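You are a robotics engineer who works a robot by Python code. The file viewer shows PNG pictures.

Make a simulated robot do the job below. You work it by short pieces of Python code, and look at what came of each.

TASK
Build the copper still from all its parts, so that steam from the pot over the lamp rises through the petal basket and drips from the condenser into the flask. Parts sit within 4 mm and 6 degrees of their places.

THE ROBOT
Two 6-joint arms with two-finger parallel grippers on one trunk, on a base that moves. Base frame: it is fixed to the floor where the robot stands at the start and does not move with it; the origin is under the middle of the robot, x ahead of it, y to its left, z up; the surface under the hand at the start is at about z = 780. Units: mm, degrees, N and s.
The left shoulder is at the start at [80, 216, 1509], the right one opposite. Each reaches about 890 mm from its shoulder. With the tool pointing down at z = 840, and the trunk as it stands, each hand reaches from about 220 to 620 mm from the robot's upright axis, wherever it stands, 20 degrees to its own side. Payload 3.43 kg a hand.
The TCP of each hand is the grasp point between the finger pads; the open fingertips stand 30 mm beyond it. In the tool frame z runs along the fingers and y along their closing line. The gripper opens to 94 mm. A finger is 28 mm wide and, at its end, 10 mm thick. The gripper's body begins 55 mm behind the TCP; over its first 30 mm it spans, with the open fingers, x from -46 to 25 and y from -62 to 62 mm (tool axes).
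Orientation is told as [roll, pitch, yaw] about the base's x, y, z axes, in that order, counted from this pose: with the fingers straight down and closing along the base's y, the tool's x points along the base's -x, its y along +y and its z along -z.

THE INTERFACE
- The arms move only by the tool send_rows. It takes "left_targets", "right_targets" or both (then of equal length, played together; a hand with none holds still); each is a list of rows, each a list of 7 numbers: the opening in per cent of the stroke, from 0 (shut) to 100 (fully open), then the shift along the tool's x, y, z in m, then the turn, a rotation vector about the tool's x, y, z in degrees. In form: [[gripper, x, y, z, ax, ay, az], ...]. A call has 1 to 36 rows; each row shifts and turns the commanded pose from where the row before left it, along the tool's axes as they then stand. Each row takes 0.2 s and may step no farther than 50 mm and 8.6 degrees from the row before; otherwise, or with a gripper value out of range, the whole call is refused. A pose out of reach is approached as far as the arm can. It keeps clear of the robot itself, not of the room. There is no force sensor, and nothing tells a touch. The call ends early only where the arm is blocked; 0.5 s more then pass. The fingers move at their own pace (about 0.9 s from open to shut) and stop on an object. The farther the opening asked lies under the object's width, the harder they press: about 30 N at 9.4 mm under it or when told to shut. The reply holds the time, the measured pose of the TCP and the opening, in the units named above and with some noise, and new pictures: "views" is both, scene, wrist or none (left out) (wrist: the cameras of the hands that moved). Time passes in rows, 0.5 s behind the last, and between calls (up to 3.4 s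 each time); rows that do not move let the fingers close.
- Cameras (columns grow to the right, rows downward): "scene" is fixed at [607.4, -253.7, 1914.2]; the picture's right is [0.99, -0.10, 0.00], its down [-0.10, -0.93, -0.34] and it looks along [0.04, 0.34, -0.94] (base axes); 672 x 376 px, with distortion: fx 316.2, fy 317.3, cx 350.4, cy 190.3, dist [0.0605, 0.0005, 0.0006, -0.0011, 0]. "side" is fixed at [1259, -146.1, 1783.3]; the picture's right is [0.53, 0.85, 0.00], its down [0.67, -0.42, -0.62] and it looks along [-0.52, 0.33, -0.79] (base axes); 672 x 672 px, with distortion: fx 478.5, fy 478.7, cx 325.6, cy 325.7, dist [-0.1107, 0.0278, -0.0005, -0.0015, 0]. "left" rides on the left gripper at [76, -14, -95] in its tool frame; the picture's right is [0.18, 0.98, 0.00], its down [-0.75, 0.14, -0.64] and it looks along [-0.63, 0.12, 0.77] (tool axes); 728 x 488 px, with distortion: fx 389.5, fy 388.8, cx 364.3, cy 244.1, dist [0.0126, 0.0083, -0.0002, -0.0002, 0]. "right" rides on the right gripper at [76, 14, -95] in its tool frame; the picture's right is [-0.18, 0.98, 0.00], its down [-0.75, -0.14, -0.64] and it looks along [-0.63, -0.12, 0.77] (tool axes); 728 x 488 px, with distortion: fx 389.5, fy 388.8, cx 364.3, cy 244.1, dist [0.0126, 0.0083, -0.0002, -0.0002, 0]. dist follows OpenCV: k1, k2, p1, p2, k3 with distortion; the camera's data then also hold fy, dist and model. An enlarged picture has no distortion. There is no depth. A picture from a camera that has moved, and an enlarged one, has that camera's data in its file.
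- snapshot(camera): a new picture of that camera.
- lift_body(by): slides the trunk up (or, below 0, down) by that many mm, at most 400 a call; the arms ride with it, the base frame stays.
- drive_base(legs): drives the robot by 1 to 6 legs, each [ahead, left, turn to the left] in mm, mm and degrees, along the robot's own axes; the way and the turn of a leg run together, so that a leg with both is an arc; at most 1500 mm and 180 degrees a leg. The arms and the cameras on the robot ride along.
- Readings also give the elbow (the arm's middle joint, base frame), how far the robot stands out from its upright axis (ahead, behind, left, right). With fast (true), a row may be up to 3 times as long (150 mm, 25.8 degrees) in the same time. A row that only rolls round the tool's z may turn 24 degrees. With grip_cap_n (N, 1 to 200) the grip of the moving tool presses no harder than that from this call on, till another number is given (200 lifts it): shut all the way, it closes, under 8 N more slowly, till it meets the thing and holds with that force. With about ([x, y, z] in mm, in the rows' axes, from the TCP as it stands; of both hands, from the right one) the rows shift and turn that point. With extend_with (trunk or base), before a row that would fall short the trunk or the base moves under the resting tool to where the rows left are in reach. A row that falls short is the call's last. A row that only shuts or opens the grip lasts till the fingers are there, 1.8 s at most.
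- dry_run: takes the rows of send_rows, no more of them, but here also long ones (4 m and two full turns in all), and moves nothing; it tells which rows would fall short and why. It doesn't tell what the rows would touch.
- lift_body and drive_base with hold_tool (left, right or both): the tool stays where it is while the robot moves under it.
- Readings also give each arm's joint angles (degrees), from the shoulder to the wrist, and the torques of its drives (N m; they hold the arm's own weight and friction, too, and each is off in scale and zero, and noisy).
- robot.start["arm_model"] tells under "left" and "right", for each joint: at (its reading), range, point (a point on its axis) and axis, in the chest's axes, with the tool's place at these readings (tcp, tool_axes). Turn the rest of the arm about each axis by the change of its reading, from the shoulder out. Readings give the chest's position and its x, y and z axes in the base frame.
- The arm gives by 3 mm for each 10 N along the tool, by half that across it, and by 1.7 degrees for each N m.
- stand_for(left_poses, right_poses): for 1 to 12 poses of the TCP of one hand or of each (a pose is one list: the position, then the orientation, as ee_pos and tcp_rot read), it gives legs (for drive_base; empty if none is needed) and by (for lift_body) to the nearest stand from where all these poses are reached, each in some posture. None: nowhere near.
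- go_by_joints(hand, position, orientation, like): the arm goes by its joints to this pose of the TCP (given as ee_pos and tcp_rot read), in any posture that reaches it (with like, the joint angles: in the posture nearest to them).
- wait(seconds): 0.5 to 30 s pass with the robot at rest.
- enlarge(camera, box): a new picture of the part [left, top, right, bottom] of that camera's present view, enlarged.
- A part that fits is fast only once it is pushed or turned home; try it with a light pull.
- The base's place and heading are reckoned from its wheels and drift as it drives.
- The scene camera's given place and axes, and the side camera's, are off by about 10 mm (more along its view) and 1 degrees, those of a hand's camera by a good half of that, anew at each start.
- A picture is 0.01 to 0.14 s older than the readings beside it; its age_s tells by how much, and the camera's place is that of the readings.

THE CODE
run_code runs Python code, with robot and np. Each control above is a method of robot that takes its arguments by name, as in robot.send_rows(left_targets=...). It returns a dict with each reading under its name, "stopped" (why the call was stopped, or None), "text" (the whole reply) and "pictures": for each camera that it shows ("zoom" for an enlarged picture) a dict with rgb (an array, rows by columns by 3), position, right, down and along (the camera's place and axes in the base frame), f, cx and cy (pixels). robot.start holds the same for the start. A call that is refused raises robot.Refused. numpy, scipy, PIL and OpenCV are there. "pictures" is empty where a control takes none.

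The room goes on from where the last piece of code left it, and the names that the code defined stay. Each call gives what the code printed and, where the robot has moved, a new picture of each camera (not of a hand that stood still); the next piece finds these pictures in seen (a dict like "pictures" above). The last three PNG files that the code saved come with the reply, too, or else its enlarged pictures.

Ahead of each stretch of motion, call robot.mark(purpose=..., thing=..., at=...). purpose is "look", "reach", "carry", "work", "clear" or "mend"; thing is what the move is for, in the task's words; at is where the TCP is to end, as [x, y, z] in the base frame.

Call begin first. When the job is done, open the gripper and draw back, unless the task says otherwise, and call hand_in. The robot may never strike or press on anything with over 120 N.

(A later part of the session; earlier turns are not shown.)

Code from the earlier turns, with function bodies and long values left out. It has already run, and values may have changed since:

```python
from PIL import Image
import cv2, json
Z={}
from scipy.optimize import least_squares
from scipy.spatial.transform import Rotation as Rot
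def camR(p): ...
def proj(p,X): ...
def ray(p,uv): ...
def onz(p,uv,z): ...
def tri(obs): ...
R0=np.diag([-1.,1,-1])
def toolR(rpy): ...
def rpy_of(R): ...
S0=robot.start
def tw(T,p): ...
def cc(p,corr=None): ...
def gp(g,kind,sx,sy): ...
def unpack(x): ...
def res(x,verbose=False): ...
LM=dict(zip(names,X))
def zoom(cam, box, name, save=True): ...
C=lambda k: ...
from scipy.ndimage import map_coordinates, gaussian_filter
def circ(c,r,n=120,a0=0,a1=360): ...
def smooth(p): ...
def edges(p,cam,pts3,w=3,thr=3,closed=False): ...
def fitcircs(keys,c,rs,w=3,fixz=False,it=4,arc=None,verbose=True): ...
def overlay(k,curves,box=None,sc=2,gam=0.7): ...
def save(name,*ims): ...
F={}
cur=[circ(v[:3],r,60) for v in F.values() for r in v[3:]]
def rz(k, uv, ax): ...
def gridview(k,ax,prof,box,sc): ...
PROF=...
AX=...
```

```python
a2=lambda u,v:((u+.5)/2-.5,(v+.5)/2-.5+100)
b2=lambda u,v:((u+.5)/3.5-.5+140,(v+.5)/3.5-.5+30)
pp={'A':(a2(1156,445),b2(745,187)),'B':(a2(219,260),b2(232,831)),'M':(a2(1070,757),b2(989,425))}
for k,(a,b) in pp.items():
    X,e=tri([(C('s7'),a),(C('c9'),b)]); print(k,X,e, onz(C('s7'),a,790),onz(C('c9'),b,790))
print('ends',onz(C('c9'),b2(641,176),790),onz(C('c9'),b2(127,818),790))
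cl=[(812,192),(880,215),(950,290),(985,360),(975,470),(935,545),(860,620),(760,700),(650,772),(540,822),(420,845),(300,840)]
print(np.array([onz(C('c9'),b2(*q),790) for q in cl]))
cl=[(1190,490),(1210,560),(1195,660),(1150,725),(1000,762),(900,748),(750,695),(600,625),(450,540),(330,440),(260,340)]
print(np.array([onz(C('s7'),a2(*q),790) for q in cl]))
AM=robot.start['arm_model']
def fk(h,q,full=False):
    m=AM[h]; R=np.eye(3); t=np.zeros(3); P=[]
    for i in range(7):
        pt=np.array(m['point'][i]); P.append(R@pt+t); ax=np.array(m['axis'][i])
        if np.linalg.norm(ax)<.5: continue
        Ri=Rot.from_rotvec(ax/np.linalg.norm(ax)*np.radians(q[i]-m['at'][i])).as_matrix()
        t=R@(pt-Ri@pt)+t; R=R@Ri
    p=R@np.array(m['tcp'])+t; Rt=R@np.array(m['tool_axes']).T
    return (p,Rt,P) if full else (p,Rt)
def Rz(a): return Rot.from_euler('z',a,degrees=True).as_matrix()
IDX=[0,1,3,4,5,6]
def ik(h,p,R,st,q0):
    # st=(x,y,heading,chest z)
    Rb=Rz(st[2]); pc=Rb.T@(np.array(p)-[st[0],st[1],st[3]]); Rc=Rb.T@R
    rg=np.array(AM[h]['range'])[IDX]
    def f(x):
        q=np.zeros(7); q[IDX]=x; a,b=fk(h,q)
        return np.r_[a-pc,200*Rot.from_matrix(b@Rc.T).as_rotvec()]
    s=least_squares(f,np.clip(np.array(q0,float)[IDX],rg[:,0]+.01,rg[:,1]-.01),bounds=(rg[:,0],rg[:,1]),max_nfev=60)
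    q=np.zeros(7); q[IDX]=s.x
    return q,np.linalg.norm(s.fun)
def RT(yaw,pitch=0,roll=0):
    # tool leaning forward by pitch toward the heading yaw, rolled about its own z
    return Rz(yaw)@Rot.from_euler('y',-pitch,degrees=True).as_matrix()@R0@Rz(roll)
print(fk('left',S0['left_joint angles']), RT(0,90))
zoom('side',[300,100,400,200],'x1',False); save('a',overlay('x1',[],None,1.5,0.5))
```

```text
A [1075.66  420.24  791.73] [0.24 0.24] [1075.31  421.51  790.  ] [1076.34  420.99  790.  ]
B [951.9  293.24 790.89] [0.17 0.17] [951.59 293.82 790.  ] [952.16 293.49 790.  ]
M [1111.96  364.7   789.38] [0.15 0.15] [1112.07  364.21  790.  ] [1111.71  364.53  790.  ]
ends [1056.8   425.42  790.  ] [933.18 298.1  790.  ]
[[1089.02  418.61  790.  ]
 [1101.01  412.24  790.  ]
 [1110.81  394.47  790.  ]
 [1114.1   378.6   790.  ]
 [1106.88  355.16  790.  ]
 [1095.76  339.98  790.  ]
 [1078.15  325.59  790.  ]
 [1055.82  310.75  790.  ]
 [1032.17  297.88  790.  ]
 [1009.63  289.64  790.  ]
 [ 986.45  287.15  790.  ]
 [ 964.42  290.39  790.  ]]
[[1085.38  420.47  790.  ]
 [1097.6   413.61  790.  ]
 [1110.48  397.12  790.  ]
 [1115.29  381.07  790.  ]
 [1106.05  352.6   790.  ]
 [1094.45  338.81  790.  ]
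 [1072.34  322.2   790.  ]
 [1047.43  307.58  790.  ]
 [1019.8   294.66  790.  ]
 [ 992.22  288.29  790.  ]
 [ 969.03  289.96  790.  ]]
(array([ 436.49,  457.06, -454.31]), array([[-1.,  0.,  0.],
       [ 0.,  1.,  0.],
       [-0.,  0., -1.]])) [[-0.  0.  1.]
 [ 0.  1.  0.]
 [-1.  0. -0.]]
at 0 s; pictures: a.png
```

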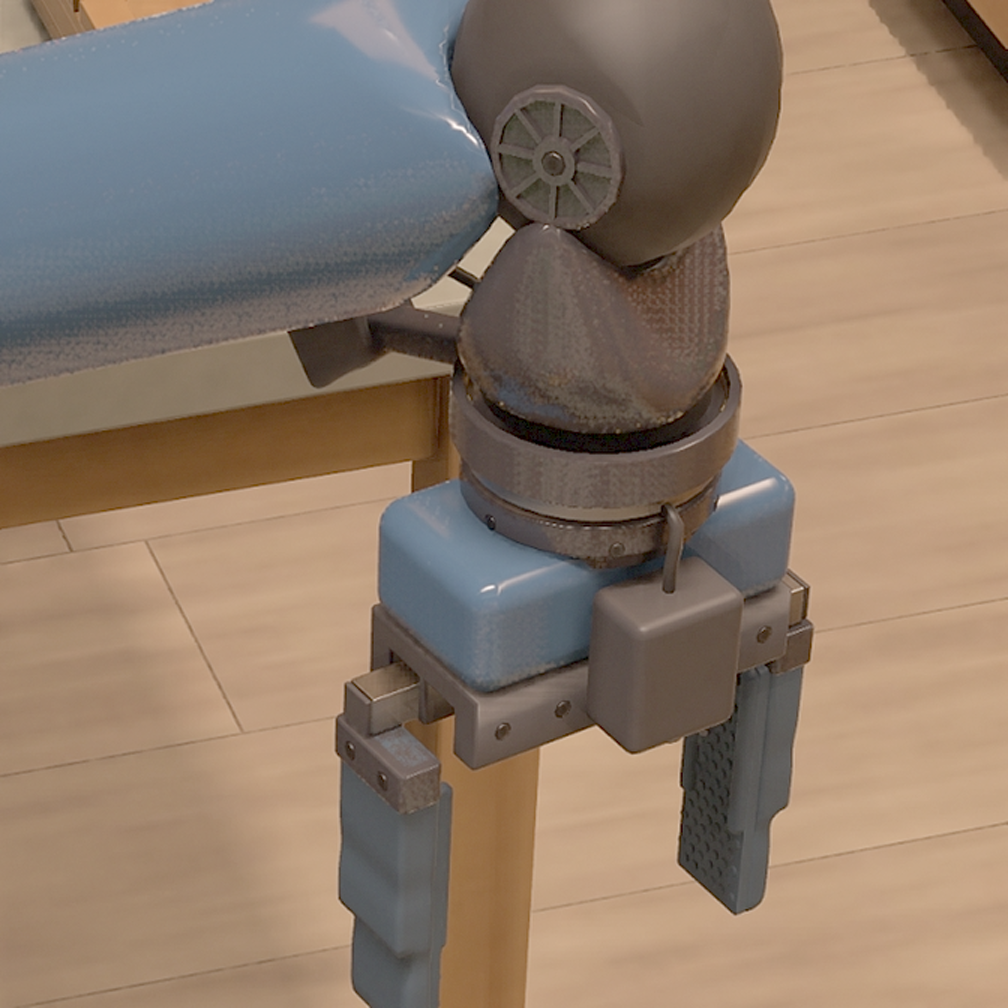

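```python
PSI=-14.75; O=np.array([630.15,701.76,0]); RTB=Rz(PSI)
def W(n,u,z=0): return O+RTB@np.array([n,u,z],float)
def TB(p): 
    p=np.array(p,float)
    if p.shape[-1]==2: p=np.r_[p,0]
    return (p-O)@RTB
AX['big']=np.array([700.95,396.9]); AX['small']=np.array([661.65,247.5])
for k,v in AX.items(): print(k,TB(v))
PIPE=np.array([[1056.8,425.4],[1075.8,421.2],[1087,419],[1099,413],[1110.6,396],[1114.7,380],[1111.9,364.4],[1106.4,354],[1095,339.4],[1075,323.7],[1051.6,309],[1026,296.3],[1009.6,290.5],[989,287.7],[966.7,290.2],[951.9,293.6],[933.2,298.1]])
PIPE=np.c_[PIPE,np.full(len(PIPE),790.)]; print(TB(PIPE)[:,:2].T)
SH={'lamp':[(0,26),(26,26),(36,11),(50,11),(50.1,3),(58,3)],
'col':[(0,24.5),(16,24.5),(16.1,29.5),(84,29)],
'head':[(0,24.5),(16,24.5),(16.1,30),(28,44),(42,48),(55,41),(78,13),(107,12.5)],
'cond':[(0,24.5),(16,24.5),(16.1,39.3),(108,39.3),(108.1,12.3),(148,12.3)],
'basket':[(0,23.5),(40,23.5),(40.1,3),(69,3),(69.1,8),(83,8)],
'pot':[(0,40),(15,56),(40,65),(60,57),(81,30),(100,29)],
'flask':[(0,23),(46,23),(60,14),(78,14)]}
def sd_poly(r,z,poly):
    a=np.array(poly,float); b=np.roll(a,-1,0); p=np.stack([r,z],1)[:,None]
    e=b-a; t=np.clip(((p-a)*e).sum(2)/((e*e).sum(1)+1e-9),0,1)
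    return np.linalg.norm(p-a-t[...,None]*e,axis=2).min(1)
def sd_rev(P,base,sh):
    r=np.hypot(P[:,0]-base[0],P[:,1]-base[1]); z=P[:,2]-base[2]
    poly=[(-sh[0][1],0)]+[(b,a) for a,b in sh]+[(-sh[-1][1],sh[-1][0])]
    d=sd_poly(r,z,poly); ins=(z>0)&(z<sh[-1][0])&(r<np.interp(z,[a for a,b in sh],[b for a,b in sh]))
    return np.where(ins,-d,d)
def sd_box(P,lo,hi):
    q=np.maximum(np.array(lo)-P,P-np.array(hi)); return np.linalg.norm(np.maximum(q,0),axis=1)+np.minimum(q.max(1),0)
def sd_seg(P,a,b,r):
    a=np.array(a,float);b=np.array(b,float); t=np.clip((P-a)@(b-a)/((b-a)@(b-a)),0,1); return np.linalg.norm(P-a-t[:,None]*(b-a),axis=1)-r
def sd_ring(P,c,ri,ro,z0,z1):
    r=np.hypot(P[:,0]-c[0],P[:,1]-c[1]); return sd_box(np.stack([r,P[:,2]],1),[ri,z0],[ro,z1])
HOME={k:np.r_[AX[k],780.] for k in SH}
GOAL={'lamp':np.r_[AX['big'],800],'flask':np.r_[AX['small'],800],'pot':np.r_[AX['big'],877],'col':np.r_[AX['big'],961],'basket':np.r_[AX['big'],980],'head':np.r_[AX['big'],1029],'cond':np.r_[AX['small'],898.6]}
print('sheet',TB([831,134]),TB(LM['sheet']),TB([739,-273]),TB([1022,86]), 'plate',TB(LM['pl_FL']),TB(LM['pl_NR']),'post',TB(LM['post']))
def obstacles(P,state):
    T=TB(P); D={}
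    D['table']=sd_box(T,[0,-1800,690],[592,0,780]); D['plate']=sd_box(T,[72,-501,780],[221,-192,800])
    D['bigring']=sd_ring(P,AX['big'],44.8,55.7,876,885); D['smallring']=sd_ring(P,AX['small'],25.8,35,906,914.6)
    D['legs']=np.min([sd_seg(P,[*LM[k][:2],800],[*LM[k][:2],880],5) for k in ('leg_n','leg_r','leg_f')]+[sd_seg(P,[717.3,233.1,800],[717.3,233.1,910],6)],0)
    a=np.array([339,785.]); b=np.array([498,1044.]); d2=sd_poly(T[:,0],T[:,2],[a,b,(536,780)])
    D['sheet']=np.hypot(d2,np.maximum(0,np.maximum(T[:,1]+494,-920-T[:,1])))
    D['tray']=sd_box(T,[70,-745,780],[305,-535,815])
    for k,v in state.items():
        if k=='pipe': D[k]=np.min([sd_seg(P,v[i],v[i+1],9) for i in range(len(v)-1)],0)
        else: D[k]=sd_rev(P,v,SH[k])
    return D
def boxpts(lo,hi,step=12):
    g=[np.linspace(l,h,max(2,int(np.ceil((h-l)/step))+1)) for l,h in zip(lo,hi)]
    P=np.stack(np.meshgrid(*g,indexing='ij'),-1).reshape(-1,3)
    return P[((np.abs(P-lo)<1e-6)|(np.abs(P-hi)<1e-6)).any(1)]
def handpts(h,op):
    s=-1 if h=='left' else 1; w=op/2
    fing=np.vstack([boxpts([-14,w,8],[14,w+10,30],9),boxpts([-14,w,-55],[14,w+17,8],10)]); fing=np.vstack([fing,fing*[1,-1,1]])
    body=np.vstack([boxpts([-25,-52,-100],[25,52,-55],14),boxpts([-46,-22,-100],[-25,22,-55],11)])
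    Rc=np.array([[-.18*s,.98,0],[-.75,-.14*s,-.64],[-.63,-.12*s,.77]])
    cam=boxpts([-18,-18,-28],[18,18,0],12)@Rc+[76,14*s,-95]
    return {'fing':fing,'body':body,'cam':cam}
def clear(h,q,st,state,op,held=None,skip=()):
    p,R,J=fk(h,q,True); Rb=Rz(st[2]); t=np.array([st[0],st[1],st[3]])
    G={k:((v@R.T+p),0) for k,v in handpts(h,op).items()}
    ln=lambda a,b,n:np.linspace(a,b,n)
    G['upper']=(ln(J[1],J[3],12),55); G['fore']=(ln(J[3],J[5],14),45); G['wrist']=(ln(J[5],p-R[:,2]*130,4),42)
    P=np.vstack([v[0] for v in G.values()])@Rb.T+t; rad=np.concatenate([np.full(len(v[0]),v[1]) for v in G.values()]); lab=np.concatenate([[k]*len(v[0]) for k,v in G.items()])
    out=[]
    for k,d in obstacles(P,state).items():
        d=d-rad
        if k in skip: d=np.where(lab=='fing',999,d)
        i=d.argmin(); out.append((round(float(d[i]),1),str(lab[i]),k))
    return sorted(out)
def STAND(n,u,z,dpsi=0):
    w=W(n,u); return (w[0],w[1],PSI+dpsi,z)
QD={'left':[0,20,0,80,0,-80,0],'right':[0,20,0,80,0,-80,0]}
def test(h,G,gz,yaw,pitch,st,state,op,skip=(),roll=0,q0=None):
    R=RT(PSI+yaw,pitch,roll); p=np.array(G)-R[:,2]*gz
    q,e=ik(h,p,R,st,q0 if q0 is not None else QD[h])
    if e>1: return None
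    return q,clear(h,q,st,state,op,skip=skip)[:2]
ST0=dict(HOME,pipe=PIPE)
def show(nm,r): print(nm, None if r is None else (r[0][IDX].round().astype(int).tolist(),r[1]))
for z in (1507,1400,1300):
  st=STAND(-270,-450,z); print('chest',z)
  show('flask pick',test('right',HOME['flask']+[0,0,38],15,0,65,st,ST0,70,['flask']))
  show('flask put',test('right',GOAL['flask']+[0,0,43],15,0,65,st,ST0,60,['flask']))
  show('lamp pick',test('left',HOME['lamp']+[0,0,44],23,0,0,st,ST0,50,['lamp']))
  show('lamp put',test('left',GOAL['lamp']+[0,0,44],23,0,0,st,ST0,32,['lamp']))
  show('pot pick',test('right',HOME['pot']+[0,0,92],21,0,0,st,ST0,80,['pot']))
  show('pot put',test('right',GOAL['pot']+[0,0,122],21,30,0,st,ST0,80,['pot']))
```

```text
lamp [  76.1  -114.44    0.  ]
col [ 246.65 -122.37    0.  ]
cond [ 433.23 -409.17    0.  ]
head [ 304.25 -324.74    0.  ]
basket [473.07 -68.47   0.  ]
pot [ 138.26 -847.32    0.  ]
flask [  103.1  -1007.55     0.  ]
big [ 146.08 -276.79    0.  ]
small [ 146.12 -431.27    0.  ]
[[ 482.95  502.4   513.79  526.92  542.46  550.5   551.77  549.1   541.79  526.45  507.56  486.04  471.65  452.44  430.24  415.07  395.84]
 [-158.63 -157.85 -157.13 -159.87 -173.36 -187.79 -203.59 -215.05 -232.07 -252.34 -272.51 -291.31 -301.1  -309.05 -312.31 -312.79 -313.2 ]]
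sheet [ 338.78 -497.91    0.  ] [ 497.62 -494.2  1043.65] [ 353.44 -914.92    0.  ] [ 535.71 -495.7     0.  ] plate [ 220.25 -193.1   799.69] [  72.9  -500.29  799.39] post [ 203.62 -431.04  914.14]
chest 1507
flask pick None
flask put ([-60, -1, 57, -83, -52, 115], [(9.0, 'body', 'smallring'), (16.0, 'cam', 'table')])
lamp pick ([24, -8, 88, 0, -80, -24], [(37.0, 'fing', 'table'), (45.8, 'fing', 'plate')])
lamp put ([-7, -2, 85, 0, -84, 7], [(9.0, 'fing', 'bigring'), (10.4, 'fing', 'legs')])
pot pick ([29, 4, 84, 0, -88, -29], [(68.0, 'body', 'pot'), (71.0, 'fing', 'tray')])
pot put ([-49, 27, 75, 0, -101, 19], [(102.9, 'fing', 'smallring'), (105.0, 'fing', 'bigring')])
chest 1400
flask pick ([75, 4, 69, 69, -69, -100], [(19.0, 'fing', 'table'), (40.7, 'body', 'flask')])
flask put ([-60, -11, 89, -68, -58, 88], [(9.0, 'body', 'smallring'), (16.0, 'cam', 'table')])
lamp pick ([24, -10, 109, 0, -99, -24], [(37.0, 'fing', 'table'), (45.8, 'fing', 'plate')])
lamp put ([-7, -2, 106, 0, -103, 7], [(9.0, 'fing', 'bigring'), (10.4, 'fing', 'legs')])
pot pick ([29, 4, 103, 0, -107, -29], [(68.0, 'body', 'pot'), (71.0, 'fing', 'tray')])
pot put None
chest 1300
flask pick ([75, 0, 92, 64, -77, -82], [(19.0, 'fing', 'table'), (40.7, 'body', 'flask')])
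flask put ([-60, -13, 110, -59, -66, 70], [(9.0, 'body', 'smallring'), (16.0, 'cam', 'table')])
lamp pick None
lamp put None
pot pick None
pot put None
at 0 s; pictures: none, as the robot has not moved
```

```python
def Ry(a): 
    a=np.radians(a); c,s=np.cos(a),np.sin(a); return np.array([[c,0,s],[0,1,0],[-s,0,c]])
def Rz(a): 
    a=np.radians(a); c,s=np.cos(a),np.sin(a); return np.array([[c,-s,0],[s,c,0],[0,0,1]])
m=AM['left']; pt=np.array(m['point']); v1=pt[3]-pt[1]; v2=pt[5]-pt[3]
L1=np.linalg.norm(v1); L2=np.linalg.norm(v2)
o1=np.degrees(np.arctan2(np.hypot(*v1[:2]),-v1[2]))-m['at'][1]; o2=np.degrees(np.arctan2(np.hypot(*v2[:2]),-v2[2]))-m['at'][1]-m['at'][3]
RG=np.array(m['range']); print(L1,L2,o1,o2)
def aik(h,p,R,st):
    s=1 if h=='left' else -1
    Rb=Rz(st[2]); pc=Rb.T@(np.array(p)-[st[0],st[1],st[3]]); Rc=Rb.T@R
    w=pc-205*Rc[:,2]-[79.7,215.6*s,0.2]; r=np.hypot(w[0],w[1]); az=np.degrees(np.arctan2(w[1],w[0])); D=np.hypot(r,w[2])
    c=(D*D-L1*L1-L2*L2)/(2*L1*L2)
    if abs(c)>1: return []
    be=np.arccos(c); a=np.degrees(np.arctan2(r,-w[2])-np.arctan2(L2*np.sin(be),L1+L2*np.cos(be)))
    q2=a-o1; q4=a+np.degrees(be)-o2-q2
    M=(Rz(az)@Ry(-(q2+q4))).T@Rc@R0.T; out=[]
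    b=np.arccos(np.clip(M[2,2],-1,1))
    for sg in (1,-1):
        if abs(np.sin(b))<1e-6: al,ga=0,np.arctan2(M[1,0],M[0,0])
        else: al=np.arctan2(sg*M[1,2],sg*M[0,2]); ga=np.arctan2(sg*M[2,1],-sg*M[2,0])
        q=np.array([s*az,q2,0,q4,s*np.degrees(al),-sg*np.degrees(b),s*np.degrees(ga)])
        out.append(q)
    return out
def margin(q): return np.minimum(q-RG[:,0],RG[:,1]-q)[IDX].min()
def test(h,G,gz,yaw,pitch,st,state,op,skip=(),roll=0,mg=3):
    R=RT(PSI+yaw,pitch,roll); p=np.array(G)-R[:,2]*gz
    qs=[q for q in aik(h,p,R,st)[:1] if margin(q)>mg and q[3]>22]
    if not qs: return None
    return qs[0],clear(h,qs[0],st,state,op,skip=skip)[:2]
st=STAND(-270,-450,1400)
show('flask pick',test('right',HOME['flask']+[0,0,38],15,0,65,st,ST0,70,['flask']))
def state(done):
    s=dict(ST0)
    for k in done: s[k]=GOAL[k]
    return s
GH={'col':70,'basket':76,'head':96,'cond':132}; GZ={'col':10,'basket':18,'head':15,'cond':12}; OP={'col':80,'basket':40,'head':50,'cond':50}
base=['lamp','flask','pot']
import itertools,time
t0=time.time()
for n,u in [(-270,-450),(-270,-300),(-230,-450)]:
  print('stand',n,u)
  for k,done in [('col',base),('basket',base+['col']),('head',base+['col','basket']),('cond',base+['col','basket','head'])]:
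    for h in ('left','right'):
      for pitch in (20,35,50):
        best=[]
        for pose,S in ((HOME[k]+[0,0,GH[k]],state(done)),(GOAL[k]+[0,0,GH[k]+(50 if k=='basket' else 25)],state(done))):
          b=None
          for z in (1507,1400,1300):
            for yaw in (-40,-20,0,20,40):
              r=test(h,pose,GZ[k],yaw,pitch,STAND(n,u,z),S,OP[k],[k])
              if r is not None:
                sc=min(r[1][0][0],30)-abs(z-1507)/100-abs(yaw)/20
                if b is None or sc>b[0]: b=(sc,z,yaw,r[1][0])
          best.append(None if b is None else b[1:])
        if None not in best: print(k,h,pitch,best)
print(time.time()-t0)
```

```text
364.34442496077804 319.63587095318326 5.852971889243925 -6.6322643031097215
flask pick ([75, 4, 69, 69, -69, -100], [(18.8, 'fing', 'table'), (40.6, 'body', 'flask')])
stand -270 -450
col left 20 [(1507, 0, (38.2, 'fing', 'plate')), (1507, 0, (56.6, 'fing', 'pot'))]
col left 35 [(1507, 0, (37.0, 'body', 'col')), (1507, 0, (55.7, 'fing', 'pot'))]
col left 50 [(1507, 0, (34.1, 'body', 'col')), (1507, 0, (56.7, 'fing', 'pot'))]
col right 20 [(1300, 40, (1.1, 'cam', 'pot')), (1507, 0, (56.6, 'fing', 'pot'))]
col right 35 [(1300, 20, (23.2, 'body', 'pot')), (1507, 0, (55.7, 'fing', 'pot'))]
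col right 50 [(1300, 20, (14.7, 'body', 'pot')), (1507, 0, (56.6, 'fing', 'pot'))]
basket left 20 [(1300, 0, (55.8, 'upper', 'col')), (1507, 0, (44.9, 'fing', 'col'))]
basket left 35 [(1400, 0, (58.1, 'fing', 'table')), (1507, 0, (43.2, 'fing', 'col'))]
basket left 50 [(1400, 0, (57.6, 'fing', 'table')), (1507, 0, (42.6, 'fing', 'col'))]
head left 35 [(1507, 20, (0.2, 'cam', 'smallring')), (1507, 20, (68.9, 'fing', 'basket'))]
head left 50 [(1507, 40, (-1.9, 'cam', 'legs')), (1507, 20, (68.9, 'fing', 'basket'))]
head right 20 [(1507, 40, (33.3, 'cam', 'legs')), (1507, 20, (70.5, 'fing', 'basket'))]
head right 35 [(1507, 20, (0.9, 'cam', 'pot')), (1507, 0, (68.9, 'fing', 'basket'))]
head right 50 [(1507, 40, (-2.1, 'cam', 'smallring')), (1507, 0, (68.8, 'fing', 'basket'))]
cond left 20 [(1400, 40, (22.3, 'body', 'sheet')), (1507, 0, (64.5, 'fing', 'head'))]
cond left 35 [(1507, 0, (32.0, 'fore', 'head')), (1507, 0, (64.5, 'fing', 'head'))]
cond left 50 [(1300, 20, (32.3, 'fore', 'head')), (1507, 0, (64.6, 'fing', 'head'))]
cond right 20 [(1400, 0, (39.9, 'body', 'sheet')), (1507, 0, (64.7, 'fing', 'head'))]
cond right 35 [(1400, 0, (42.7, 'fing', 'sheet')), (1507, 0, (64.7, 'fing', 'head'))]
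cond right 50 [(1400, 0, (42.7, 'fing', 'sheet')), (1507, 0, (64.8, 'fing', 'head'))]
stand -270 -300
col left 20 [(1507, 0, (38.2, 'fing', 'plate')), (1507, 0, (56.6, 'fing', 'pot'))]
col left 35 [(1507, 0, (37.0, 'body', 'col')), (1507, 0, (55.7, 'fing', 'pot'))]
col left 50 [(1507, 0, (34.1, 'body', 'col')), (1507, 0, (56.7, 'fing', 'pot'))]
col right 20 [(1400, 0, (38.1, 'fing', 'plate')), (1507, 0, (56.6, 'fing', 'pot'))]
col right 35 [(1400, 0, (37.0, 'body', 'col')), (1507, 0, (55.7, 'fing', 'pot'))]
col right 50 [(1400, 0, (34.0, 'body', 'col')), (1507, 0, (56.6, 'fing', 'pot'))]
basket left 20 [(1400, 0, (59.9, 'fing', 'table')), (1507, 0, (44.9, 'fing', 'col'))]
basket left 35 [(1400, 0, (58.2, 'fing', 'table')), (1507, 0, (43.2, 'fing', 'col'))]
basket left 50 [(1400, 0, (57.6, 'fing', 'table')), (1507, 0, (42.6, 'fing', 'col'))]
head left 35 [(1507, 20, (0.1, 'cam', 'smallring')), (1507, 0, (68.9, 'fing', 'basket'))]
head left 50 [(1400, 40, (-1.9, 'cam', 'legs')), (1507, 0, (68.9, 'fing', 'basket'))]
head right 35 [(1507, 20, (0.9, 'cam', 'pot')), (1507, 0, (68.9, 'fing', 'basket'))]
head right 50 [(1507, 40, (-2.1, 'cam', 'smallring')), (1507, 0, (68.8, 'fing', 'basket'))]
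cond left 20 [(1300, 20, (-19.4, 'fore', 'head')), (1507, 0, (64.5, 'fing', 'head'))]
cond left 35 [(1400, -40, (-24.4, 'fore', 'head')), (1507, 0, (64.6, 'fing', 'head'))]
cond left 50 [(1300, 20, (-28.4, 'fore', 'head')), (1507, 0, (64.6, 'fing', 'head'))]
cond right 20 [(1400, 0, (40.0, 'body', 'sheet')), (1507, 0, (64.7, 'fing', 'head'))]
cond right 35 [(1507, 0, (42.7, 'fing', 'sheet')), (1507, 0, (64.7, 'fing', 'head'))]
cond right 50 [(1507, 0, (42.7, 'fing', 'sheet')), (1507, 0, (64.7, 'fing', 'head'))]
stand -230 -450
col left 20 [(1507, 0, (38.2, 'fing', 'plate')), (1507, 0, (56.6, 'fing', 'pot'))]
col left 35 [(1507, 0, (37.0, 'body', 'col')), (1507, 0, (55.7, 'fing', 'pot'))]
col left 50 [(1507, 0, (34.1, 'body', 'col')), (1507, 0, (56.7, 'fing', 'pot'))]
col right 20 [(1300, 0, (38.1, 'fing', 'plate')), (1507, 0, (56.6, 'fing', 'pot'))]
col right 35 [(1300, 0, (37.0, 'body', 'col')), (1507, 0, (55.7, 'fing', 'pot'))]
col right 50 [(1300, 0, (34.0, 'body', 'col')), (1507, 0, (56.6, 'fing', 'pot'))]
basket left 20 [(1400, 0, (59.9, 'fing', 'table')), (1507, 0, (44.9, 'fing', 'col'))]
basket left 35 [(1400, 0, (58.1, 'fing', 'table')), (1507, 20, (43.2, 'fing', 'col'))]
basket left 50 [(1400, 0, (57.6, 'fing', 'table')), (1507, 0, (42.6, 'fing', 'col'))]
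head left 50 [(1507, 40, (-1.9, 'cam', 'legs')), (1507, 40, (68.9, 'fing', 'basket'))]
head right 20 [(1507, 40, (33.3, 'cam', 'legs')), (1507, 40, (70.5, 'fing', 'basket'))]
head right 35 [(1507, 20, (0.9, 'cam', 'pot')), (1507, 0, (68.9, 'fing', 'basket'))]
head right 50 [(1507, 40, (-2.1, 'cam', 'smallring')), (1507, 0, (68.8, 'fing', 'basket'))]
cond left 20 [(1507, 0, (38.4, 'fore', 'head')), (1507, 0, (64.5, 'fing', 'head'))]
cond left 35 [(1507, 20, (35.9, 'fing', 'sheet')), (1507, 0, (64.5, 'fing', 'head'))]
cond left 50 [(1507, 20, (34.5, 'fing', 'sheet')), (1507, 0, (64.6, 'fing', 'head'))]
cond right 20 [(1400, 0, (40.0, 'body', 'sheet')), (1507, 0, (64.7, 'fing', 'head'))]
cond right 35 [(1507, 0, (42.7, 'fing', 'sheet')), (1507, 0, (64.7, 'fing', 'head'))]
cond right 50 [(1507, 0, (42.7, 'fing', 'sheet')), (1507, 0, (64.8, 'fing', 'head'))]
19.080377101898193
at 0 s; pictures: none, as the robot has not moved
```

```python
from scipy.interpolate import splprep, splev
tck,_=splprep(PIPE[:,:2].T,s=3)
uu=np.linspace(0,1,400); PC=np.c_[np.array(splev(uu,tck)).T,np.full(400,790.)]
SS=np.r_[0,np.cumsum(np.linalg.norm(np.diff(PC,axis=0),axis=1))]; print(SS[-1],TB(PC.mean(0)))
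nv=RTB[:,0]; uv_=RTB[:,1]; zv=np.array([0,0,1.])
RP=np.stack([zv,uv_,-nv],1)@np.stack([nv,uv_,zv],0)
A0=PIPE[1]; A1=np.r_[AX['big'],1141.]
def pipegrip(s,tilt,flip):
    i=np.searchsorted(SS,s); G=PC[i]; t=PC[min(i+12,399)]-PC[max(i-12,0)]; t/=np.linalg.norm(t)
    yaw=np.degrees(np.arctan2(t[1],t[0]))+(180 if flip else 0)
    R=RT(yaw,tilt); gz=30-(8.5-14*abs(np.sin(np.radians(tilt))))/np.cos(np.radians(tilt))
    return G,R,gz,yaw
def tryp(h,p,R,st,S,op,skip=(),mg=3):
    out=[(clear(h,q,st,S,op,skip=skip),q) for q in aik(h,p,R,st) if margin(q)>mg and q[3]>20]
    return out
allb=['lamp','flask','pot','col','basket','head','cond']
for s in (45,55,81,110,130,150,180,210,230):
  for flip in (0,1):
    for tilt in (0,15,25):
      G,R,gz,yaw=pipegrip(s,tilt,flip); p=G-R[:,2]*gz
      p1=A1+RP@(p-A0); R1=RP@R
      for h in ('left','right'):
        res_=[]
        for n,u in [(-270,-450),(-270,-300),(-270,-150),(-200,-450)]:
          b=None
          for z in (1507,1400,1300,1200,1100):
            for c,q in tryp(h,p,R,STAND(n,u,z),state(allb),36,['pipe','table']):
              if abs(q[4])<100 and (b is None or min(c[0][0],30)>b[0]+1): b=(min(c[0][0],30),z)
          f=[q for q in aik(h,p1,R1,STAND(n,u,1507)) if margin(q)>3]
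          if b and b[0]>10: res_.append((n,u,b,[x[IDX].round().astype(int).tolist() for x in f]))
        if res_: print(s,flip,tilt,round((yaw-PSI+180)%360-180),h,res_)
```

```text
304.5225297012297 [ 499.15 -242.69  790.  ]
45 0 15 -24 left [(-270, -300, (30, 1100), [[-56, -23, 111, -109, -52, 78], [-56, -23, 111, 71, 52, -102]])]
45 0 25 -24 left [(-270, -300, (30, 1200), [[-51, -23, 105, -129, -50, 97], [-51, -23, 105, 51, 50, -83]]), (-270, -150, (30, 1100), [[-68, -3, 88, -119, -62, 83], [-68, -3, 88, 61, 62, -97]])]
55 0 25 -39 left [(-270, -450, (13.0, 1100), [[5, -35, 115, -35, 36, -5]]), (-270, -300, (30, 1200), [[-48, -26, 111, -129, -40, 83], [-48, -26, 111, 51, 40, -97]]), (-270, -150, (30, 1100), [[-66, -6, 95, -115, -53, 65], [-66, -6, 95, 65, 53, -115]])]
81 0 25 -75 left [(-200, -450, (14.1, 1100), [[22, -49, 131, -74, 48, -2]])]
at 0 s; pictures: none, as the robot has not moved
```

```python
def best(h,G,gz,yaws,pitch,n,u,zs,S,op,skip,dpsi=0):
    b=None
    for z in zs:
        for yaw in yaws:
            r=test(h,G,gz,yaw,pitch,STAND(n,u,z,dpsi),S,op,skip)
            if r is not None:
                sc=min(r[1][0][0],25)-abs(z-zs[0])/100-abs(yaw-yaws[0])/20
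                if b is None or sc>b[0]: b=(sc,z,yaw,r[1][0],r[0][IDX].round().astype(int).tolist())
    return None if b is None else b[1:]
for n,u in [(-280,-300),(-280,-340),(-260,-340),(-260,-380)]:
    print('=== stand',n,u)
    print('flask',best('right',HOME['flask']+[0,0,38],15,[0,-10],65,n,u,[1400,1350,1300],ST0,70,['flask']),best('right',GOAL['flask']+[0,0,43],15,[0,20],65,n,u,[1400,1350,1300],ST0,60,['flask']))
    print('lamp',best('left',HOME['lamp']+[0,0,44],23,[0],0,n,u,[1507,1400],ST0,50,['lamp']),best('left',GOAL['lamp']+[0,0,44+95],23,[0],0,n,u,[1507,1400],ST0,32,['lamp']))
    print('pot',best('right',HOME['pot']+[0,0,92],21,[0],0,n,u,[1507,1400],ST0,80,['pot']),best('right',GOAL['pot']+[0,0,122],21,[0],0,n,u,[1507],ST0,80,['pot']))
    for pitch in (25,30,35):
        S=state(base+['col','basket'])
        print('head R',pitch,best('right',HOME['head']+[0,0,96],15,[40,50,60,70],pitch,n,u,[1507,1400],S,50,['head']),best('right',GOAL['head']+[0,0,96+40],15,[20,0,40,60],pitch,n,u,[1507],S,50,['head']))
    for s,tilt in ((45,15),(45,20),(52,20),(60,20)):
        G,R,gz,yaw=pipegrip(s,tilt,0); p=G-R[:,2]*gz
        print('pipe',s,tilt,[(z,c[0],q[IDX].round().astype(int).tolist()) for z in (1300,1200,1100) for c,q in tryp('left',p,R,STAND(n,u,z),state(allb),36,['pipe','table'])[:1]])
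```

```text
=== stand -280 -300
flask (1350, 0, (18.8, 'fing', 'table'), [78, 31, 38, 70, -71, -105]) (1400, 0, (8.9, 'body', 'smallring'), [-30, -26, 100, -67, -29, 78])
lamp (1507, 0, (37.0, 'fing', 'table'), [-6, -10, 90, 0, -80, 6]) (1507, 0, (49.4, 'fing', 'bigring'), [-29, 6, 93, 0, -99, 29])
pot (1507, 0, (67.9, 'body', 'pot'), [44, 21, 60, 0, -81, -44]) (1507, 0, (102.5, 'fing', 'smallring'), [-35, 11, 97, 0, -109, 35])
head R 25 (1507, 70, (27.0, 'cam', 'legs'), [-12, 25, 50, 24, -63, -66]) None
head R 30 (1507, 70, (19.8, 'cam', 'legs'), [-11, 24, 50, 30, -61, -71]) (1507, 20, (83.9, 'fing', 'basket'), [-40, 5, 131, -10, -108, 14])
head R 35 (1507, 70, (17.2, 'cam', 'legs'), [-9, 23, 49, 36, -59, -76]) (1507, 20, (83.5, 'fing', 'basket'), [-41, 2, 133, -12, -102, 15])
pipe 45 15 [(1100, (61.9, 'body', 'pipe'), [-4, 72, 23, 5, -80, -20])]
pipe 45 20 [(1100, (59.3, 'body', 'pipe'), [-4, 63, 40, 7, -85, -20])]
pipe 52 20 [(1100, (58.8, 'body', 'pipe'), [-3, 68, 29, 10, -81, -32])]
pipe 60 20 []
=== stand -280 -340
flask (1400, 0, (18.8, 'fing', 'table'), [77, 28, 32, 73, -67, -113]) (1400, 0, (9.0, 'body', 'smallring'), [-40, -23, 98, -68, -39, 82])
lamp (1507, 0, (37.0, 'fing', 'table'), [2, -10, 90, 0, -80, -2]) (1507, 0, (49.4, 'fing', 'bigring'), [-24, 4, 97, 0, -100, 24])
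pot (1507, 0, (68.0, 'body', 'pot'), [41, 16, 68, 0, -84, -41]) (1507, 0, (102.5, 'fing', 'smallring'), [-39, 15, 92, 0, -107, 39])
head R 25 (1507, 70, (27.0, 'cam', 'legs'), [-17, 28, 45, 23, -60, -63]) (1507, 40, (84.4, 'fing', 'basket'), [-39, 11, 125, 1, -112, -1])
head R 30 (1507, 70, (19.8, 'cam', 'legs'), [-15, 26, 46, 29, -57, -67]) (1507, 20, (83.9, 'fing', 'basket'), [-45, 9, 126, -13, -107, 18])
head R 35 (1507, 70, (17.2, 'cam', 'legs'), [-14, 25, 46, 35, -55, -73]) (1507, 20, (83.5, 'fing', 'basket'), [-46, 6, 128, -15, -102, 19])
pipe 45 15 [(1100, (55.2, 'upper', 'head'), [-1, 71, 26, 6, -82, -24])]
pipe 45 20 [(1100, (42.7, 'upper', 'pot'), [0, 63, 41, 8, -86, -23])]
pipe 52 20 [(1100, (58.8, 'body', 'pipe'), [0, 68, 30, 11, -82, -35])]
pipe 60 20 []
=== stand -260 -340
flask (1400, 0, (18.8, 'fing', 'table'), [79, 27, 35, 72, -70, -113]) (1400, 0, (9.0, 'body', 'smallring'), [-44, -25, 99, -70, -43, 86])
lamp (1507, 0, (37.0, 'fing', 'table'), [2, -14, 93, 0, -80, -2]) (1507, 0, (49.4, 'fing', 'bigring'), [-25, 1, 100, 0, -101, 25])
pot (1507, 0, (68.0, 'body', 'pot'), [42, 13, 72, 0, -85, -42]) (1507, 0, (102.5, 'fing', 'smallring'), [-41, 13, 95, 0, -108, 41])
head R 25 (1507, 70, (27.0, 'cam', 'legs'), [-18, 23, 53, 22, -62, -61]) None
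head R 30 (1507, 70, (19.8, 'cam', 'legs'), [-16, 21, 54, 28, -60, -65]) (1507, 20, (83.9, 'fing', 'basket'), [-47, 7, 129, -14, -108, 20])
head R 35 (1507, 70, (17.2, 'cam', 'legs'), [-14, 20, 53, 34, -57, -70]) (1507, 20, (83.5, 'fing', 'basket'), [-49, 4, 131, -16, -103, 20])
pipe 45 15 [(1200, (43.7, 'upper', 'head'), [-1, 62, 24, 6, -73, -25]), (1100, (38.0, 'upper', 'pot'), [-1, 62, 43, 6, -92, -23])]
pipe 45 20 [(1200, (57.9, 'upper', 'head'), [0, 54, 40, 8, -76, -25]), (1100, (32.1, 'upper', 'pot'), [0, 57, 53, 8, -91, -23])]
pipe 52 20 [(1200, (53.3, 'upper', 'head'), [0, 60, 28, 12, -72, -37]), (1100, (42.3, 'upper', 'pot'), [0, 61, 45, 11, -89, -33])]
pipe 60 20 [(1100, (58.0, 'upper', 'pot'), [1, 66, 35, 14, -87, -45])]
=== stand -260 -380
flask (1400, 0, (18.8, 'fing', 'table'), [78, 17, 51, 70, -71, -106]) (1400, 0, (9.0, 'body', 'smallring'), [-52, -20, 97, -69, -50, 87])
lamp (1507, 0, (37.0, 'fing', 'table'), [11, -13, 92, 0, -80, -11]) (1507, 0, (49.4, 'fing', 'bigring'), [-19, -2, 102, 0, -101, 19])
pot (1507, 0, (68.0, 'body', 'pot'), [38, 9, 78, 0, -86, -38]) (1507, 0, (102.4, 'fing', 'smallring'), [-44, 17, 89, 0, -106, 44])
head R 25 (1507, 70, (27.0, 'cam', 'legs'), [-22, 26, 48, 22, -59, -57]) (1507, 40, (84.4, 'fing', 'basket'), [-45, 13, 123, -2, -111, 4])
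head R 30 (1507, 70, (19.8, 'cam', 'legs'), [-21, 24, 49, 27, -56, -61]) (1507, 20, (83.9, 'fing', 'basket'), [-52, 11, 123, -16, -108, 23])
head R 35 (1507, 70, (17.2, 'cam', 'legs'), [-19, 23, 49, 34, -54, -67]) (1507, 20, (83.5, 'fing', 'basket'), [-53, 8, 125, -19, -102, 24])
pipe 45 15 [(1200, (24.3, 'upper', 'head'), [2, 63, 24, 7, -73, -28]), (1100, (20.5, 'upper', 'pot'), [2, 62, 43, 7, -92, -26])]
pipe 45 20 [(1200, (37.0, 'upper', 'head'), [3, 55, 39, 9, -76, -29]), (1100, (13.4, 'upper', 'pot'), [3, 57, 52, 9, -92, -26])]
pipe 52 20 [(1200, (32.0, 'upper', 'head'), [4, 61, 27, 13, -72, -41]), (1100, (25.3, 'upper', 'pot'), [4, 61, 45, 12, -90, -37])]
pipe 60 20 [(1100, (43.8, 'upper', 'pot'), [4, 67, 33, 15, -87, -49])]
at 0 s; pictures: none, as the robot has not moved
```

```python
for i in range(5):
    r=robot.snapshot(camera='left')
    if i==0: print(r.keys(), r['text'])
    p=list(r['pictures'].values())[0]
    print(r.get('t'),r.get('left_ee_pos'),r.get('left_tcp_rot'),p['position'],p['along']*1000,p['age_s'])
r=robot.dry_run(right_targets=[[100,0,0,0.01,0,0,0]]); print(r)
```

```text
dict_keys(['stopped', 'text', 'taken', 'pictures']) taken
None None None [ 359.2  442.4 1148.8] [ 631.5  116.8 -766.5] 0.04
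None None None [ 359.2  442.4 1148.8] [ 631.5  116.8 -766.5] 0.04
None None None [ 359.2  442.4 1148.8] [ 631.5  116.8 -766.5] 0.04
None None None [ 359.2  442.4 1148.8] [ 631.5  116.8 -766.5] 0.04
None None None [ 359.2  442.4 1148.8] [ 631.5  116.8 -766.5] 0.04
{'stopped': None, 'text': 'every row is in reach', 'every row is in reach': '', 'pictures': {}}
at 0 s; pictures: scene, side
```

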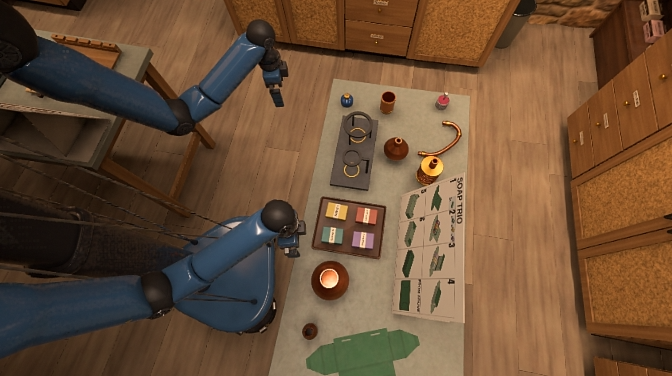

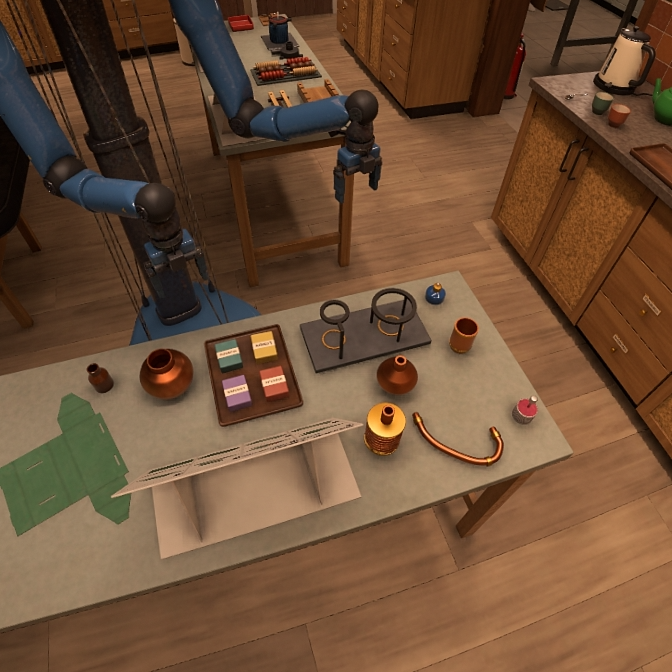

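```python
from scipy.spatial.transform import Slerp
CMD={'left':[np.array([436.0,456.3,1054.0]),R0.copy(),94.],'right':[np.array([459.0,-35.9,1008.0]),R0.copy(),94.]}
STN=[0.,0.,0.,1507.3]
LAST={'r':S0}
def path(h,wps,win=2.0,start=None):
    # wps: (pos,R,opening mm,speed mm/row); None keeps the value
    p,R,o=start or CMD[h]; Ps=[p];Rs=[R];Os=[o];Ts=[0.]
    for w in wps:
        p2=Ps[-1] if w[0] is None else np.array(w[0],float); R2=Rs[-1] if w[1] is None else w[1]; o2=Os[-1] if w[2] is None else w[2]
        v=w[3] if len(w)>3 else 42
        ang=np.degrees(Rot.from_matrix(Rs[-1].T@R2).magnitude())
        Ts.append(Ts[-1]+max(np.linalg.norm(p2-Ps[-1])/v,ang/min(7.5,v/3.),0.3,w[4] if len(w)>4 else 0)); Ps.append(p2);Rs.append(R2);Os.append(o2)
    Ts=np.array(Ts); N=int(np.ceil(Ts[-1]+win-0.15)); Ts=Ts*(N-win)/Ts[-1] if N>win else Ts*1e-3
    sl=Slerp(Ts,Rot.from_matrix(np.array(Rs))); Ps=np.array(Ps); out=[]
    for i in range(1,N+1):
        t=np.clip(np.linspace(i-win,i,15),0,Ts[-1])
        out.append([np.array([np.interp(t,Ts,Ps[:,j]).mean() for j in range(3)]),sl(t).mean().as_matrix(),float(np.interp(t,Ts,Os).mean())])
    out[-1]=[Ps[-1],Rs[-1],Os[-1]]
    return out
def torows(h,poses,start=None):
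    p,R,o=start or CMD[h]; rows=[]
    for p2,R2,o2 in poses:
        rows.append([float(np.clip(o2/0.94,0,100))]+list(R.T@(p2-p)/1000)+list(Rot.from_matrix(R.T@R2).as_rotvec(degrees=True))); p,R=p2,R2
    return [[float(x) for x in r] for r in rows]
def heldpts(k):
    return np.vstack([circ([0,0,z],r,24) for z,r in SH[k]])
def check(h,poses,S,skip=(),st=None,held=None,op=None,q=None,every=1):
    st=st or STN; q=np.array(LAST['r'][h+'_joint angles']) if q is None else q
    for i,(p,R,o) in enumerate(poses):
        qs=aik(h,p,R,st)
        if not qs: print(i,'UNREACH',TB(p)); continue
        q2=min(qs,key=lambda x:np.abs(x-q).sum()); dq=np.abs(q2-q).max(); q=q2
        c=clear(h,q,st,S,op or o,skip=skip)[:2]; hs=''
        if held is not None:
            D=obstacles(held@R.T+p,S); hs=min((round(float(v.min()),1),k) for k,v in D.items())
        if i%every==0 or i==len(poses)-1 or margin(q)<3: print(i,TB(p).round(),q[IDX].round().astype(int).tolist(),'mg%.0f dq%.0f'%(margin(q),dq),c,hs)
    return q
def report(r,hs=('left','right')):
    LAST['r']=r
    print('t',r['t'],'stopped',r['stopped'],'chest',r['chest position'],'base',r['robot x, y, heading'])
    ca=np.array(r['chest axes']).T; STN[:]=[r['chest position'][0],r['chest position'][1],np.degrees(np.arctan2(ca[1,0],ca[0,0])),r['chest position'][2]]
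    for h in hs:
        p=np.array(r[h+'_ee_pos']); R=toolR(r[h+'_tcp_rot']); pf,Rf=fk(h,r[h+'_joint angles']); pf=ca@pf+r['chest position']
        print(h,'pos',p,'-cmd',p-CMD[h][0],'fk-cmd',pf-CMD[h][0],'rot err',Rot.from_matrix(R@CMD[h][1].T).as_rotvec(degrees=True),'open',r[h+'_opening'],'q',r[h+'_joint angles'],'tq',r[h+'_joint torques'])
def go(left=None,right=None,**kw):
    n=max(len(left or []),len(right or [])); a={}
    for h,ps in (('left',left),('right',right)):
        if ps: 
            ps=list(ps)+[ps[-1]]*(n-len(ps)); a[h]=(ps,torows(h,ps))
    for i in range(0,n,36):
        r=robot.send_rows(**{h+'_targets':v[1][i:i+36] for h,v in a.items()},**kw)
        for h,v in a.items(): CMD[h]=list(v[0][min(i+35,n-1)])
        if r['stopped']: print('STOPPED',r['text']); break
    report(r,list(a)); return r
def hold(h,o,n=1,base=None):
    b=base or CMD[h]; return [[b[0],b[1],o]]*n
Rf=RT(PSI,65); Gf=HOME['flask']+[0,0,38]; pf=Gf-15*Rf[:,2]; pre=pf-65*Rf[:,2]
ps=path('right',[(pre+[-10,45,60],RT(PSI,55),76),(pre,Rf,72,30)])
check('right',ps,ST0); check('right',path('right',[(pf,Rf,72,20)],start=ps[-1]),ST0)
print(robot.dry_run(right_targets=torows('right',ps))['text'])
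```

```text
0 [  22. -764. 1005.] [-25, 9, 97, -1, -105, 25] mg10 dq2 [(115.0, 'fing', 'pot'), (166.1, 'fing', 'tray')] 
1 [  21. -785.  995.] [-24, 4, 102, -4, -99, 25] mg16 dq5 [(106.3, 'fing', 'pot'), (157.3, 'fing', 'tray')] 
2 [  19. -813.  982.] [-23, -3, 106, -8, -91, 26] mg24 dq9 [(98.9, 'fing', 'pot'), (146.7, 'fing', 'tray')] 
3 [  17. -841.  970.] [-22, -9, 108, -12, -81, 28] mg34 dq10 [(95.8, 'fing', 'pot'), (141.1, 'fing', 'tray')] 
4 [  15. -869.  957.] [-21, -15, 109, -16, -70, 30] mg38 dq11 [(93.3, 'fing', 'pot'), (121.5, 'fing', 'flask')] 
5 [  14. -897.  944.] [-19, -20, 108, -21, -58, 34] mg39 dq12 [(84.4, 'fing', 'pot'), (99.3, 'fing', 'flask')] 
6 [  12. -925.  931.] [-16, -24, 106, -28, -45, 41] mg41 dq13 [(80.9, 'fing', 'flask'), (81.7, 'fing', 'pot')] 
7 [  11. -952.  917.] [-11, -27, 101, -39, -32, 50] mg39 dq13 [(67.8, 'fing', 'flask'), (83.9, 'fing', 'pot')] 
8 [  14. -974.  899.] [-6, -26, 94, -54, -21, 64] mg40 dq16 [(54.9, 'fing', 'flask'), (81.2, 'fing', 'pot')] 
9 [  22. -991.  876.] [0, -24, 85, -86, -13, 93] mg42 dq32 [(41.1, 'fing', 'flask'), (69.0, 'fing', 'table')] 
10 [   28. -1003.   858.] [5, -21, 77, -131, -11, 136] mg33 dq45 [(38.4, 'fing', 'flask'), (52.4, 'fing', 'table')] 
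11 [   31. -1008.   852.] [7, -20, 74, -146, -13, 150] mg18 dq15 [(37.2, 'fing', 'flask'), (46.4, 'fing', 'table')] 
0 [   35. -1008.   850.] [7, -20, 73, 33, 13, -29] mg46 dq119 [(33.7, 'fing', 'flask'), (44.5, 'fing', 'table')] 
1 [   45. -1008.   845.] [8, -17, 71, 30, 13, -26] mg49 dq3 [(24.9, 'fing', 'flask'), (39.5, 'fing', 'table')] 
2 [   60. -1008.   838.] [8, -15, 67, 26, 14, -22] mg51 dq4 [(16.2, 'fing', 'flask'), (32.6, 'fing', 'table')] 
3 [   75. -1008.   831.] [9, -12, 63, 22, 15, -19] mg54 dq4 [(12.9, 'fing', 'flask'), (25.8, 'fing', 'table')] 
4 [   86. -1008.   826.] [9, -9, 60, 20, 15, -17] mg57 dq3 [(12.9, 'fing', 'flask'), (20.7, 'fing', 'table')] 
5 [   90. -1008.   824.] [9, -8, 58, 19, 16, -16] mg56 dq1 [(12.9, 'fing', 'flask'), (18.9, 'fing', 'table')] 
every row is in reach
at 0 s; pictures: scene, side
```

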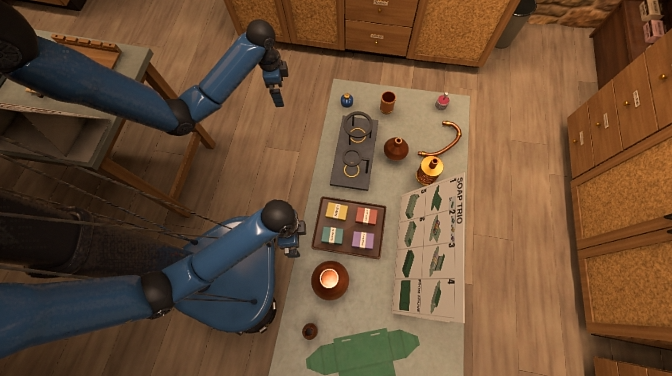

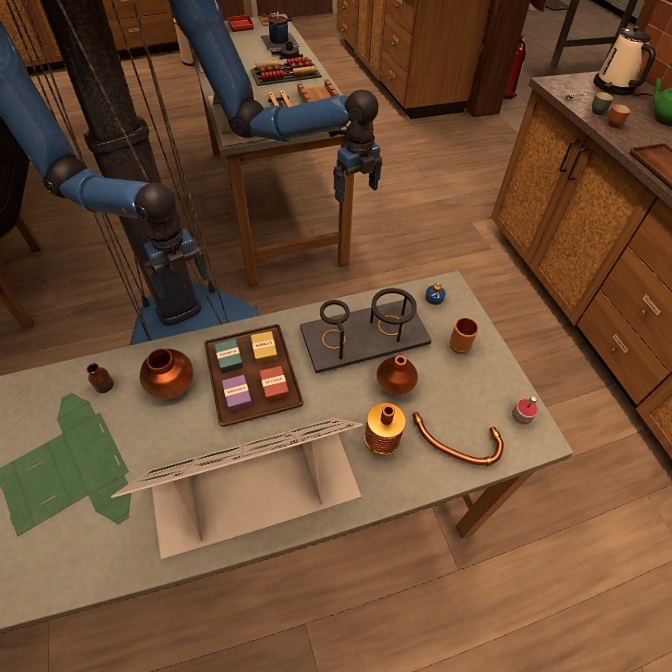

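```python
for dz in (-130,-170):
  for yw in (0,10):
    print('dz',dz,'yaw',yw)
    st=[0,0,0,1507.3+dz]; s0=[CMD['right'][0]+[0,0,dz],R0,94]
    Rf=RT(PSI+yw,65); pf=Gf-15*Rf[:,2]; pre=pf-65*Rf[:,2]
    ps=path('right',[(pre+[-8,40,25],RT(PSI+yw,55),76),(pre,Rf,72,30)],start=s0)
    q=check('right',ps,ST0,st=st,every=3); check('right',path('right',[(pf,Rf,72,20)],start=ps[-1]),ST0,st=st,q=q,every=9)
  st=STAND(-270,-335,1507.3+dz)
  for yw in (0,15,30):
    R=RT(PSI+yw,65); p=GOAL['flask']+[0,0,43]-15*R[:,2]; hd=Rz(PSI+yw)[:,0]
    for d in (0,80):
        q=aik('right',p-d*hd,R,st)[0]; print(' put',yw,d,q[IDX].round(),clear('right',q,st,ST0,60)[:3])
  show('lamp',test('left',HOME['lamp']+[0,0,44],23,0,0,st,ST0,50,['lamp']));show('lamp',test('left',HOME['lamp']+[0,0,44+40],23,0,0,st,ST0,50,['lamp'],mg=0))
```

```text
dz -130 yaw 0
0 [  22. -764.  878.] [-25, 9, 98, -1, -105, 25] mg10 dq2 [(36.9, 'fing', 'pot'), (55.9, 'fing', 'tray')] 
3 [  19. -835.  878.] [-22, -7, 113, -10, -90, 26] mg25 dq7 [(39.3, 'fing', 'pot'), (62.4, 'fing', 'tray')] 
6 [  15. -912.  877.] [-16, -23, 120, -20, -63, 30] mg27 dq10 [(45.8, 'fing', 'pot'), (57.8, 'fing', 'flask')] 
9 [  21. -986.  866.] [-1, -32, 114, -31, -27, 36] mg33 dq13 [(38.2, 'fing', 'flask'), (58.4, 'fing', 'table')] 
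11 [   31. -1008.   852.] [7, -31, 108, -31, -14, 34] mg35 dq4 [(37.1, 'fing', 'flask'), (46.4, 'fing', 'table')] 
0 [   35. -1008.   850.] [7, -30, 107, -31, -14, 33] mg36 dq1 [(33.7, 'fing', 'flask'), (44.6, 'fing', 'table')] 
5 [   90. -1008.   824.] [9, -21, 97, -25, -12, 27] mg45 dq1 [(12.9, 'fing', 'flask'), (19.0, 'fing', 'table')] 
dz -130 yaw 10
0 [  22. -765.  878.] [-25, 9, 98, -1, -105, 25] mg10 dq2 [(36.3, 'fing', 'pot'), (56.1, 'fing', 'tray')] 
3 [  19. -849.  878.] [-19, -10, 116, -8, -86, 20] mg29 dq9 [(40.3, 'fing', 'pot'), (64.0, 'fing', 'table')] 
6 [  15. -941.  877.] [-5, -28, 121, -8, -50, 11] mg26 dq13 [(40.1, 'fing', 'flask'), (57.6, 'fing', 'pot')] 
9 [   29. -1014.   856.] [22, -31, 109, 45, -22, -50] mg35 dq27 [(36.9, 'fing', 'flask'), (49.9, 'fing', 'table')] 
10 [   32. -1020.   852.] [24, -30, 107, 54, -22, -61] mg36 dq10 [(37.1, 'fing', 'flask'), (46.4, 'fing', 'table')] 
0 [   36. -1019.   850.] [24, -30, 107, 54, -22, -60] mg36 dq1 [(33.6, 'fing', 'flask'), (44.6, 'fing', 'table')] 
5 [   90. -1010.   824.] [19, -21, 96, 49, -17, -54] mg45 dq1 [(12.9, 'fing', 'flask'), (18.9, 'fing', 'table')] 
 put 0 0 [-41. -25. 104. -65. -41.  78.] [(9.0, 'body', 'smallring'), (16.0, 'cam', 'table'), (24.0, 'fing', 'plate')]
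 put 0 80 [-64. -33. 108. -69. -61.  94.] [(24.0, 'fing', 'plate'), (44.0, 'fing', 'table'), (61.6, 'fing', 'tray')]
 put 15 0 [-25. -29. 106. -37. -16.  40.] [(9.0, 'body', 'smallring'), (14.4, 'cam', 'table'), (24.0, 'fing', 'plate')]
 put 15 80 [-35. -40. 111. -70. -20.  78.] [(24.0, 'fing', 'plate'), (38.9, 'fing', 'tray'), (44.0, 'fing', 'table')]
 put 30 0 [ -7. -28. 106.  57. -25. -64.] [(9.0, 'body', 'smallring'), (13.6, 'cam', 'table'), (23.9, 'fing', 'plate')]
 put 30 80 [ 12. -38. 110.  72. -40. -88.] [(23.9, 'fing', 'plate'), (24.8, 'fing', 'tray'), (39.5, 'cam', 'table')]
lamp ([1, -14, 117, 0, -103, -1], [(37.0, 'fing', 'table'), (45.8, 'fing', 'plate')])
lamp ([1, -13, 123, 0, -110, -1], [(71.1, 'fing', 'plate'), (77.0, 'fing', 'bigring')])
dz -170 yaw 0
0 [  22. -764.  839.] [-25, 9, 98, -1, -106, 25] mg9 dq2 [(27.8, 'fing', 'pot'), (28.8, 'fing', 'table')] 
3 [  19. -835.  852.] [-22, -6, 116, -10, -92, 25] mg23 dq6 [(29.8, 'fing', 'pot'), (37.6, 'fing', 'table')] 
6 [  15. -912.  866.] [-16, -23, 125, -20, -68, 28] mg22 dq9 [(41.4, 'fing', 'pot'), (53.0, 'fing', 'table')] 
9 [  21. -986.  866.] [-1, -33, 122, -25, -33, 30] mg25 dq13 [(38.2, 'fing', 'flask'), (58.3, 'fing', 'table')] 
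11 [   31. -1008.   852.] [7, -33, 116, -22, -20, 24] mg31 dq4 [(37.1, 'fing', 'flask'), (46.4, 'fing', 'table')] 
0 [   35. -1008.   850.] [7, -32, 115, -21, -20, 23] mg32 dq1 [(33.7, 'fing', 'flask'), (44.6, 'fing', 'table')] 
5 [   90. -1008.   824.] [9, -23, 105, -16, -18, 18] mg42 dq1 [(12.9, 'fing', 'flask'), (19.0, 'fing', 'table')] 
dz -170 yaw 10
0 [  22. -765.  839.] [-25, 9, 98, -1, -105, 25] mg10 dq3 [(27.3, 'fing', 'pot'), (29.0, 'fing', 'table')] 
3 [  19. -849.  854.] [-19, -9, 118, -8, -88, 20] mg27 dq8 [(31.5, 'fing', 'pot'), (40.2, 'fing', 'table')] 
6 [  15. -941.  869.] [-5, -28, 127, -7, -55, 10] mg20 dq12 [(39.3, 'fing', 'flask'), (54.7, 'fing', 'pot')] 
9 [   29. -1014.   856.] [22, -33, 118, 35, -27, -40] mg29 dq21 [(36.9, 'fing', 'flask'), (50.0, 'fing', 'table')] 
10 [   32. -1020.   852.] [24, -32, 116, 43, -26, -49] mg31 dq9 [(37.1, 'fing', 'flask'), (46.4, 'fing', 'table')] 
0 [   36. -1019.   850.] [24, -32, 115, 43, -26, -48] mg32 dq1 [(33.6, 'fing', 'flask'), (44.6, 'fing', 'table')] 
5 [   90. -1010.   824.] [19, -22, 105, 36, -22, -40] mg42 dq1 [(12.9, 'fing', 'flask'), (18.9, 'fing', 'table')] 
 put 0 0 [-41. -27. 113. -58. -44.  69.] [(9.0, 'body', 'smallring'), (16.0, 'cam', 'table'), (24.0, 'fing', 'plate')]
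 put 0 80 [-64. -35. 116. -66. -63.  87.] [(24.0, 'fing', 'plate'), (44.0, 'fing', 'table'), (61.6, 'fing', 'tray')]
 put 15 0 [-25. -31. 114. -26. -21.  29.] [(9.0, 'body', 'smallring'), (14.4, 'cam', 'table'), (24.0, 'fing', 'plate')]
 put 15 80 [-35. -43. 119. -56. -22.  63.] [(24.0, 'fing', 'plate'), (38.9, 'fing', 'tray'), (44.0, 'fing', 'table')]
 put 30 0 [ -7. -30. 114.  47. -29. -53.] [(9.0, 'body', 'smallring'), (13.6, 'cam', 'table'), (23.9, 'fing', 'plate')]
 put 30 80 [ 12. -40. 119.  66. -42. -80.] [(23.9, 'fing', 'plate'), (24.8, 'fing', 'tray'), (39.5, 'cam', 'table')]
lamp ([1, -13, 123, 0, -110, -1], [(37.0, 'fing', 'table'), (45.8, 'fing', 'plate')])
lamp None
at 0 s; pictures: none, as the robot has not moved
```

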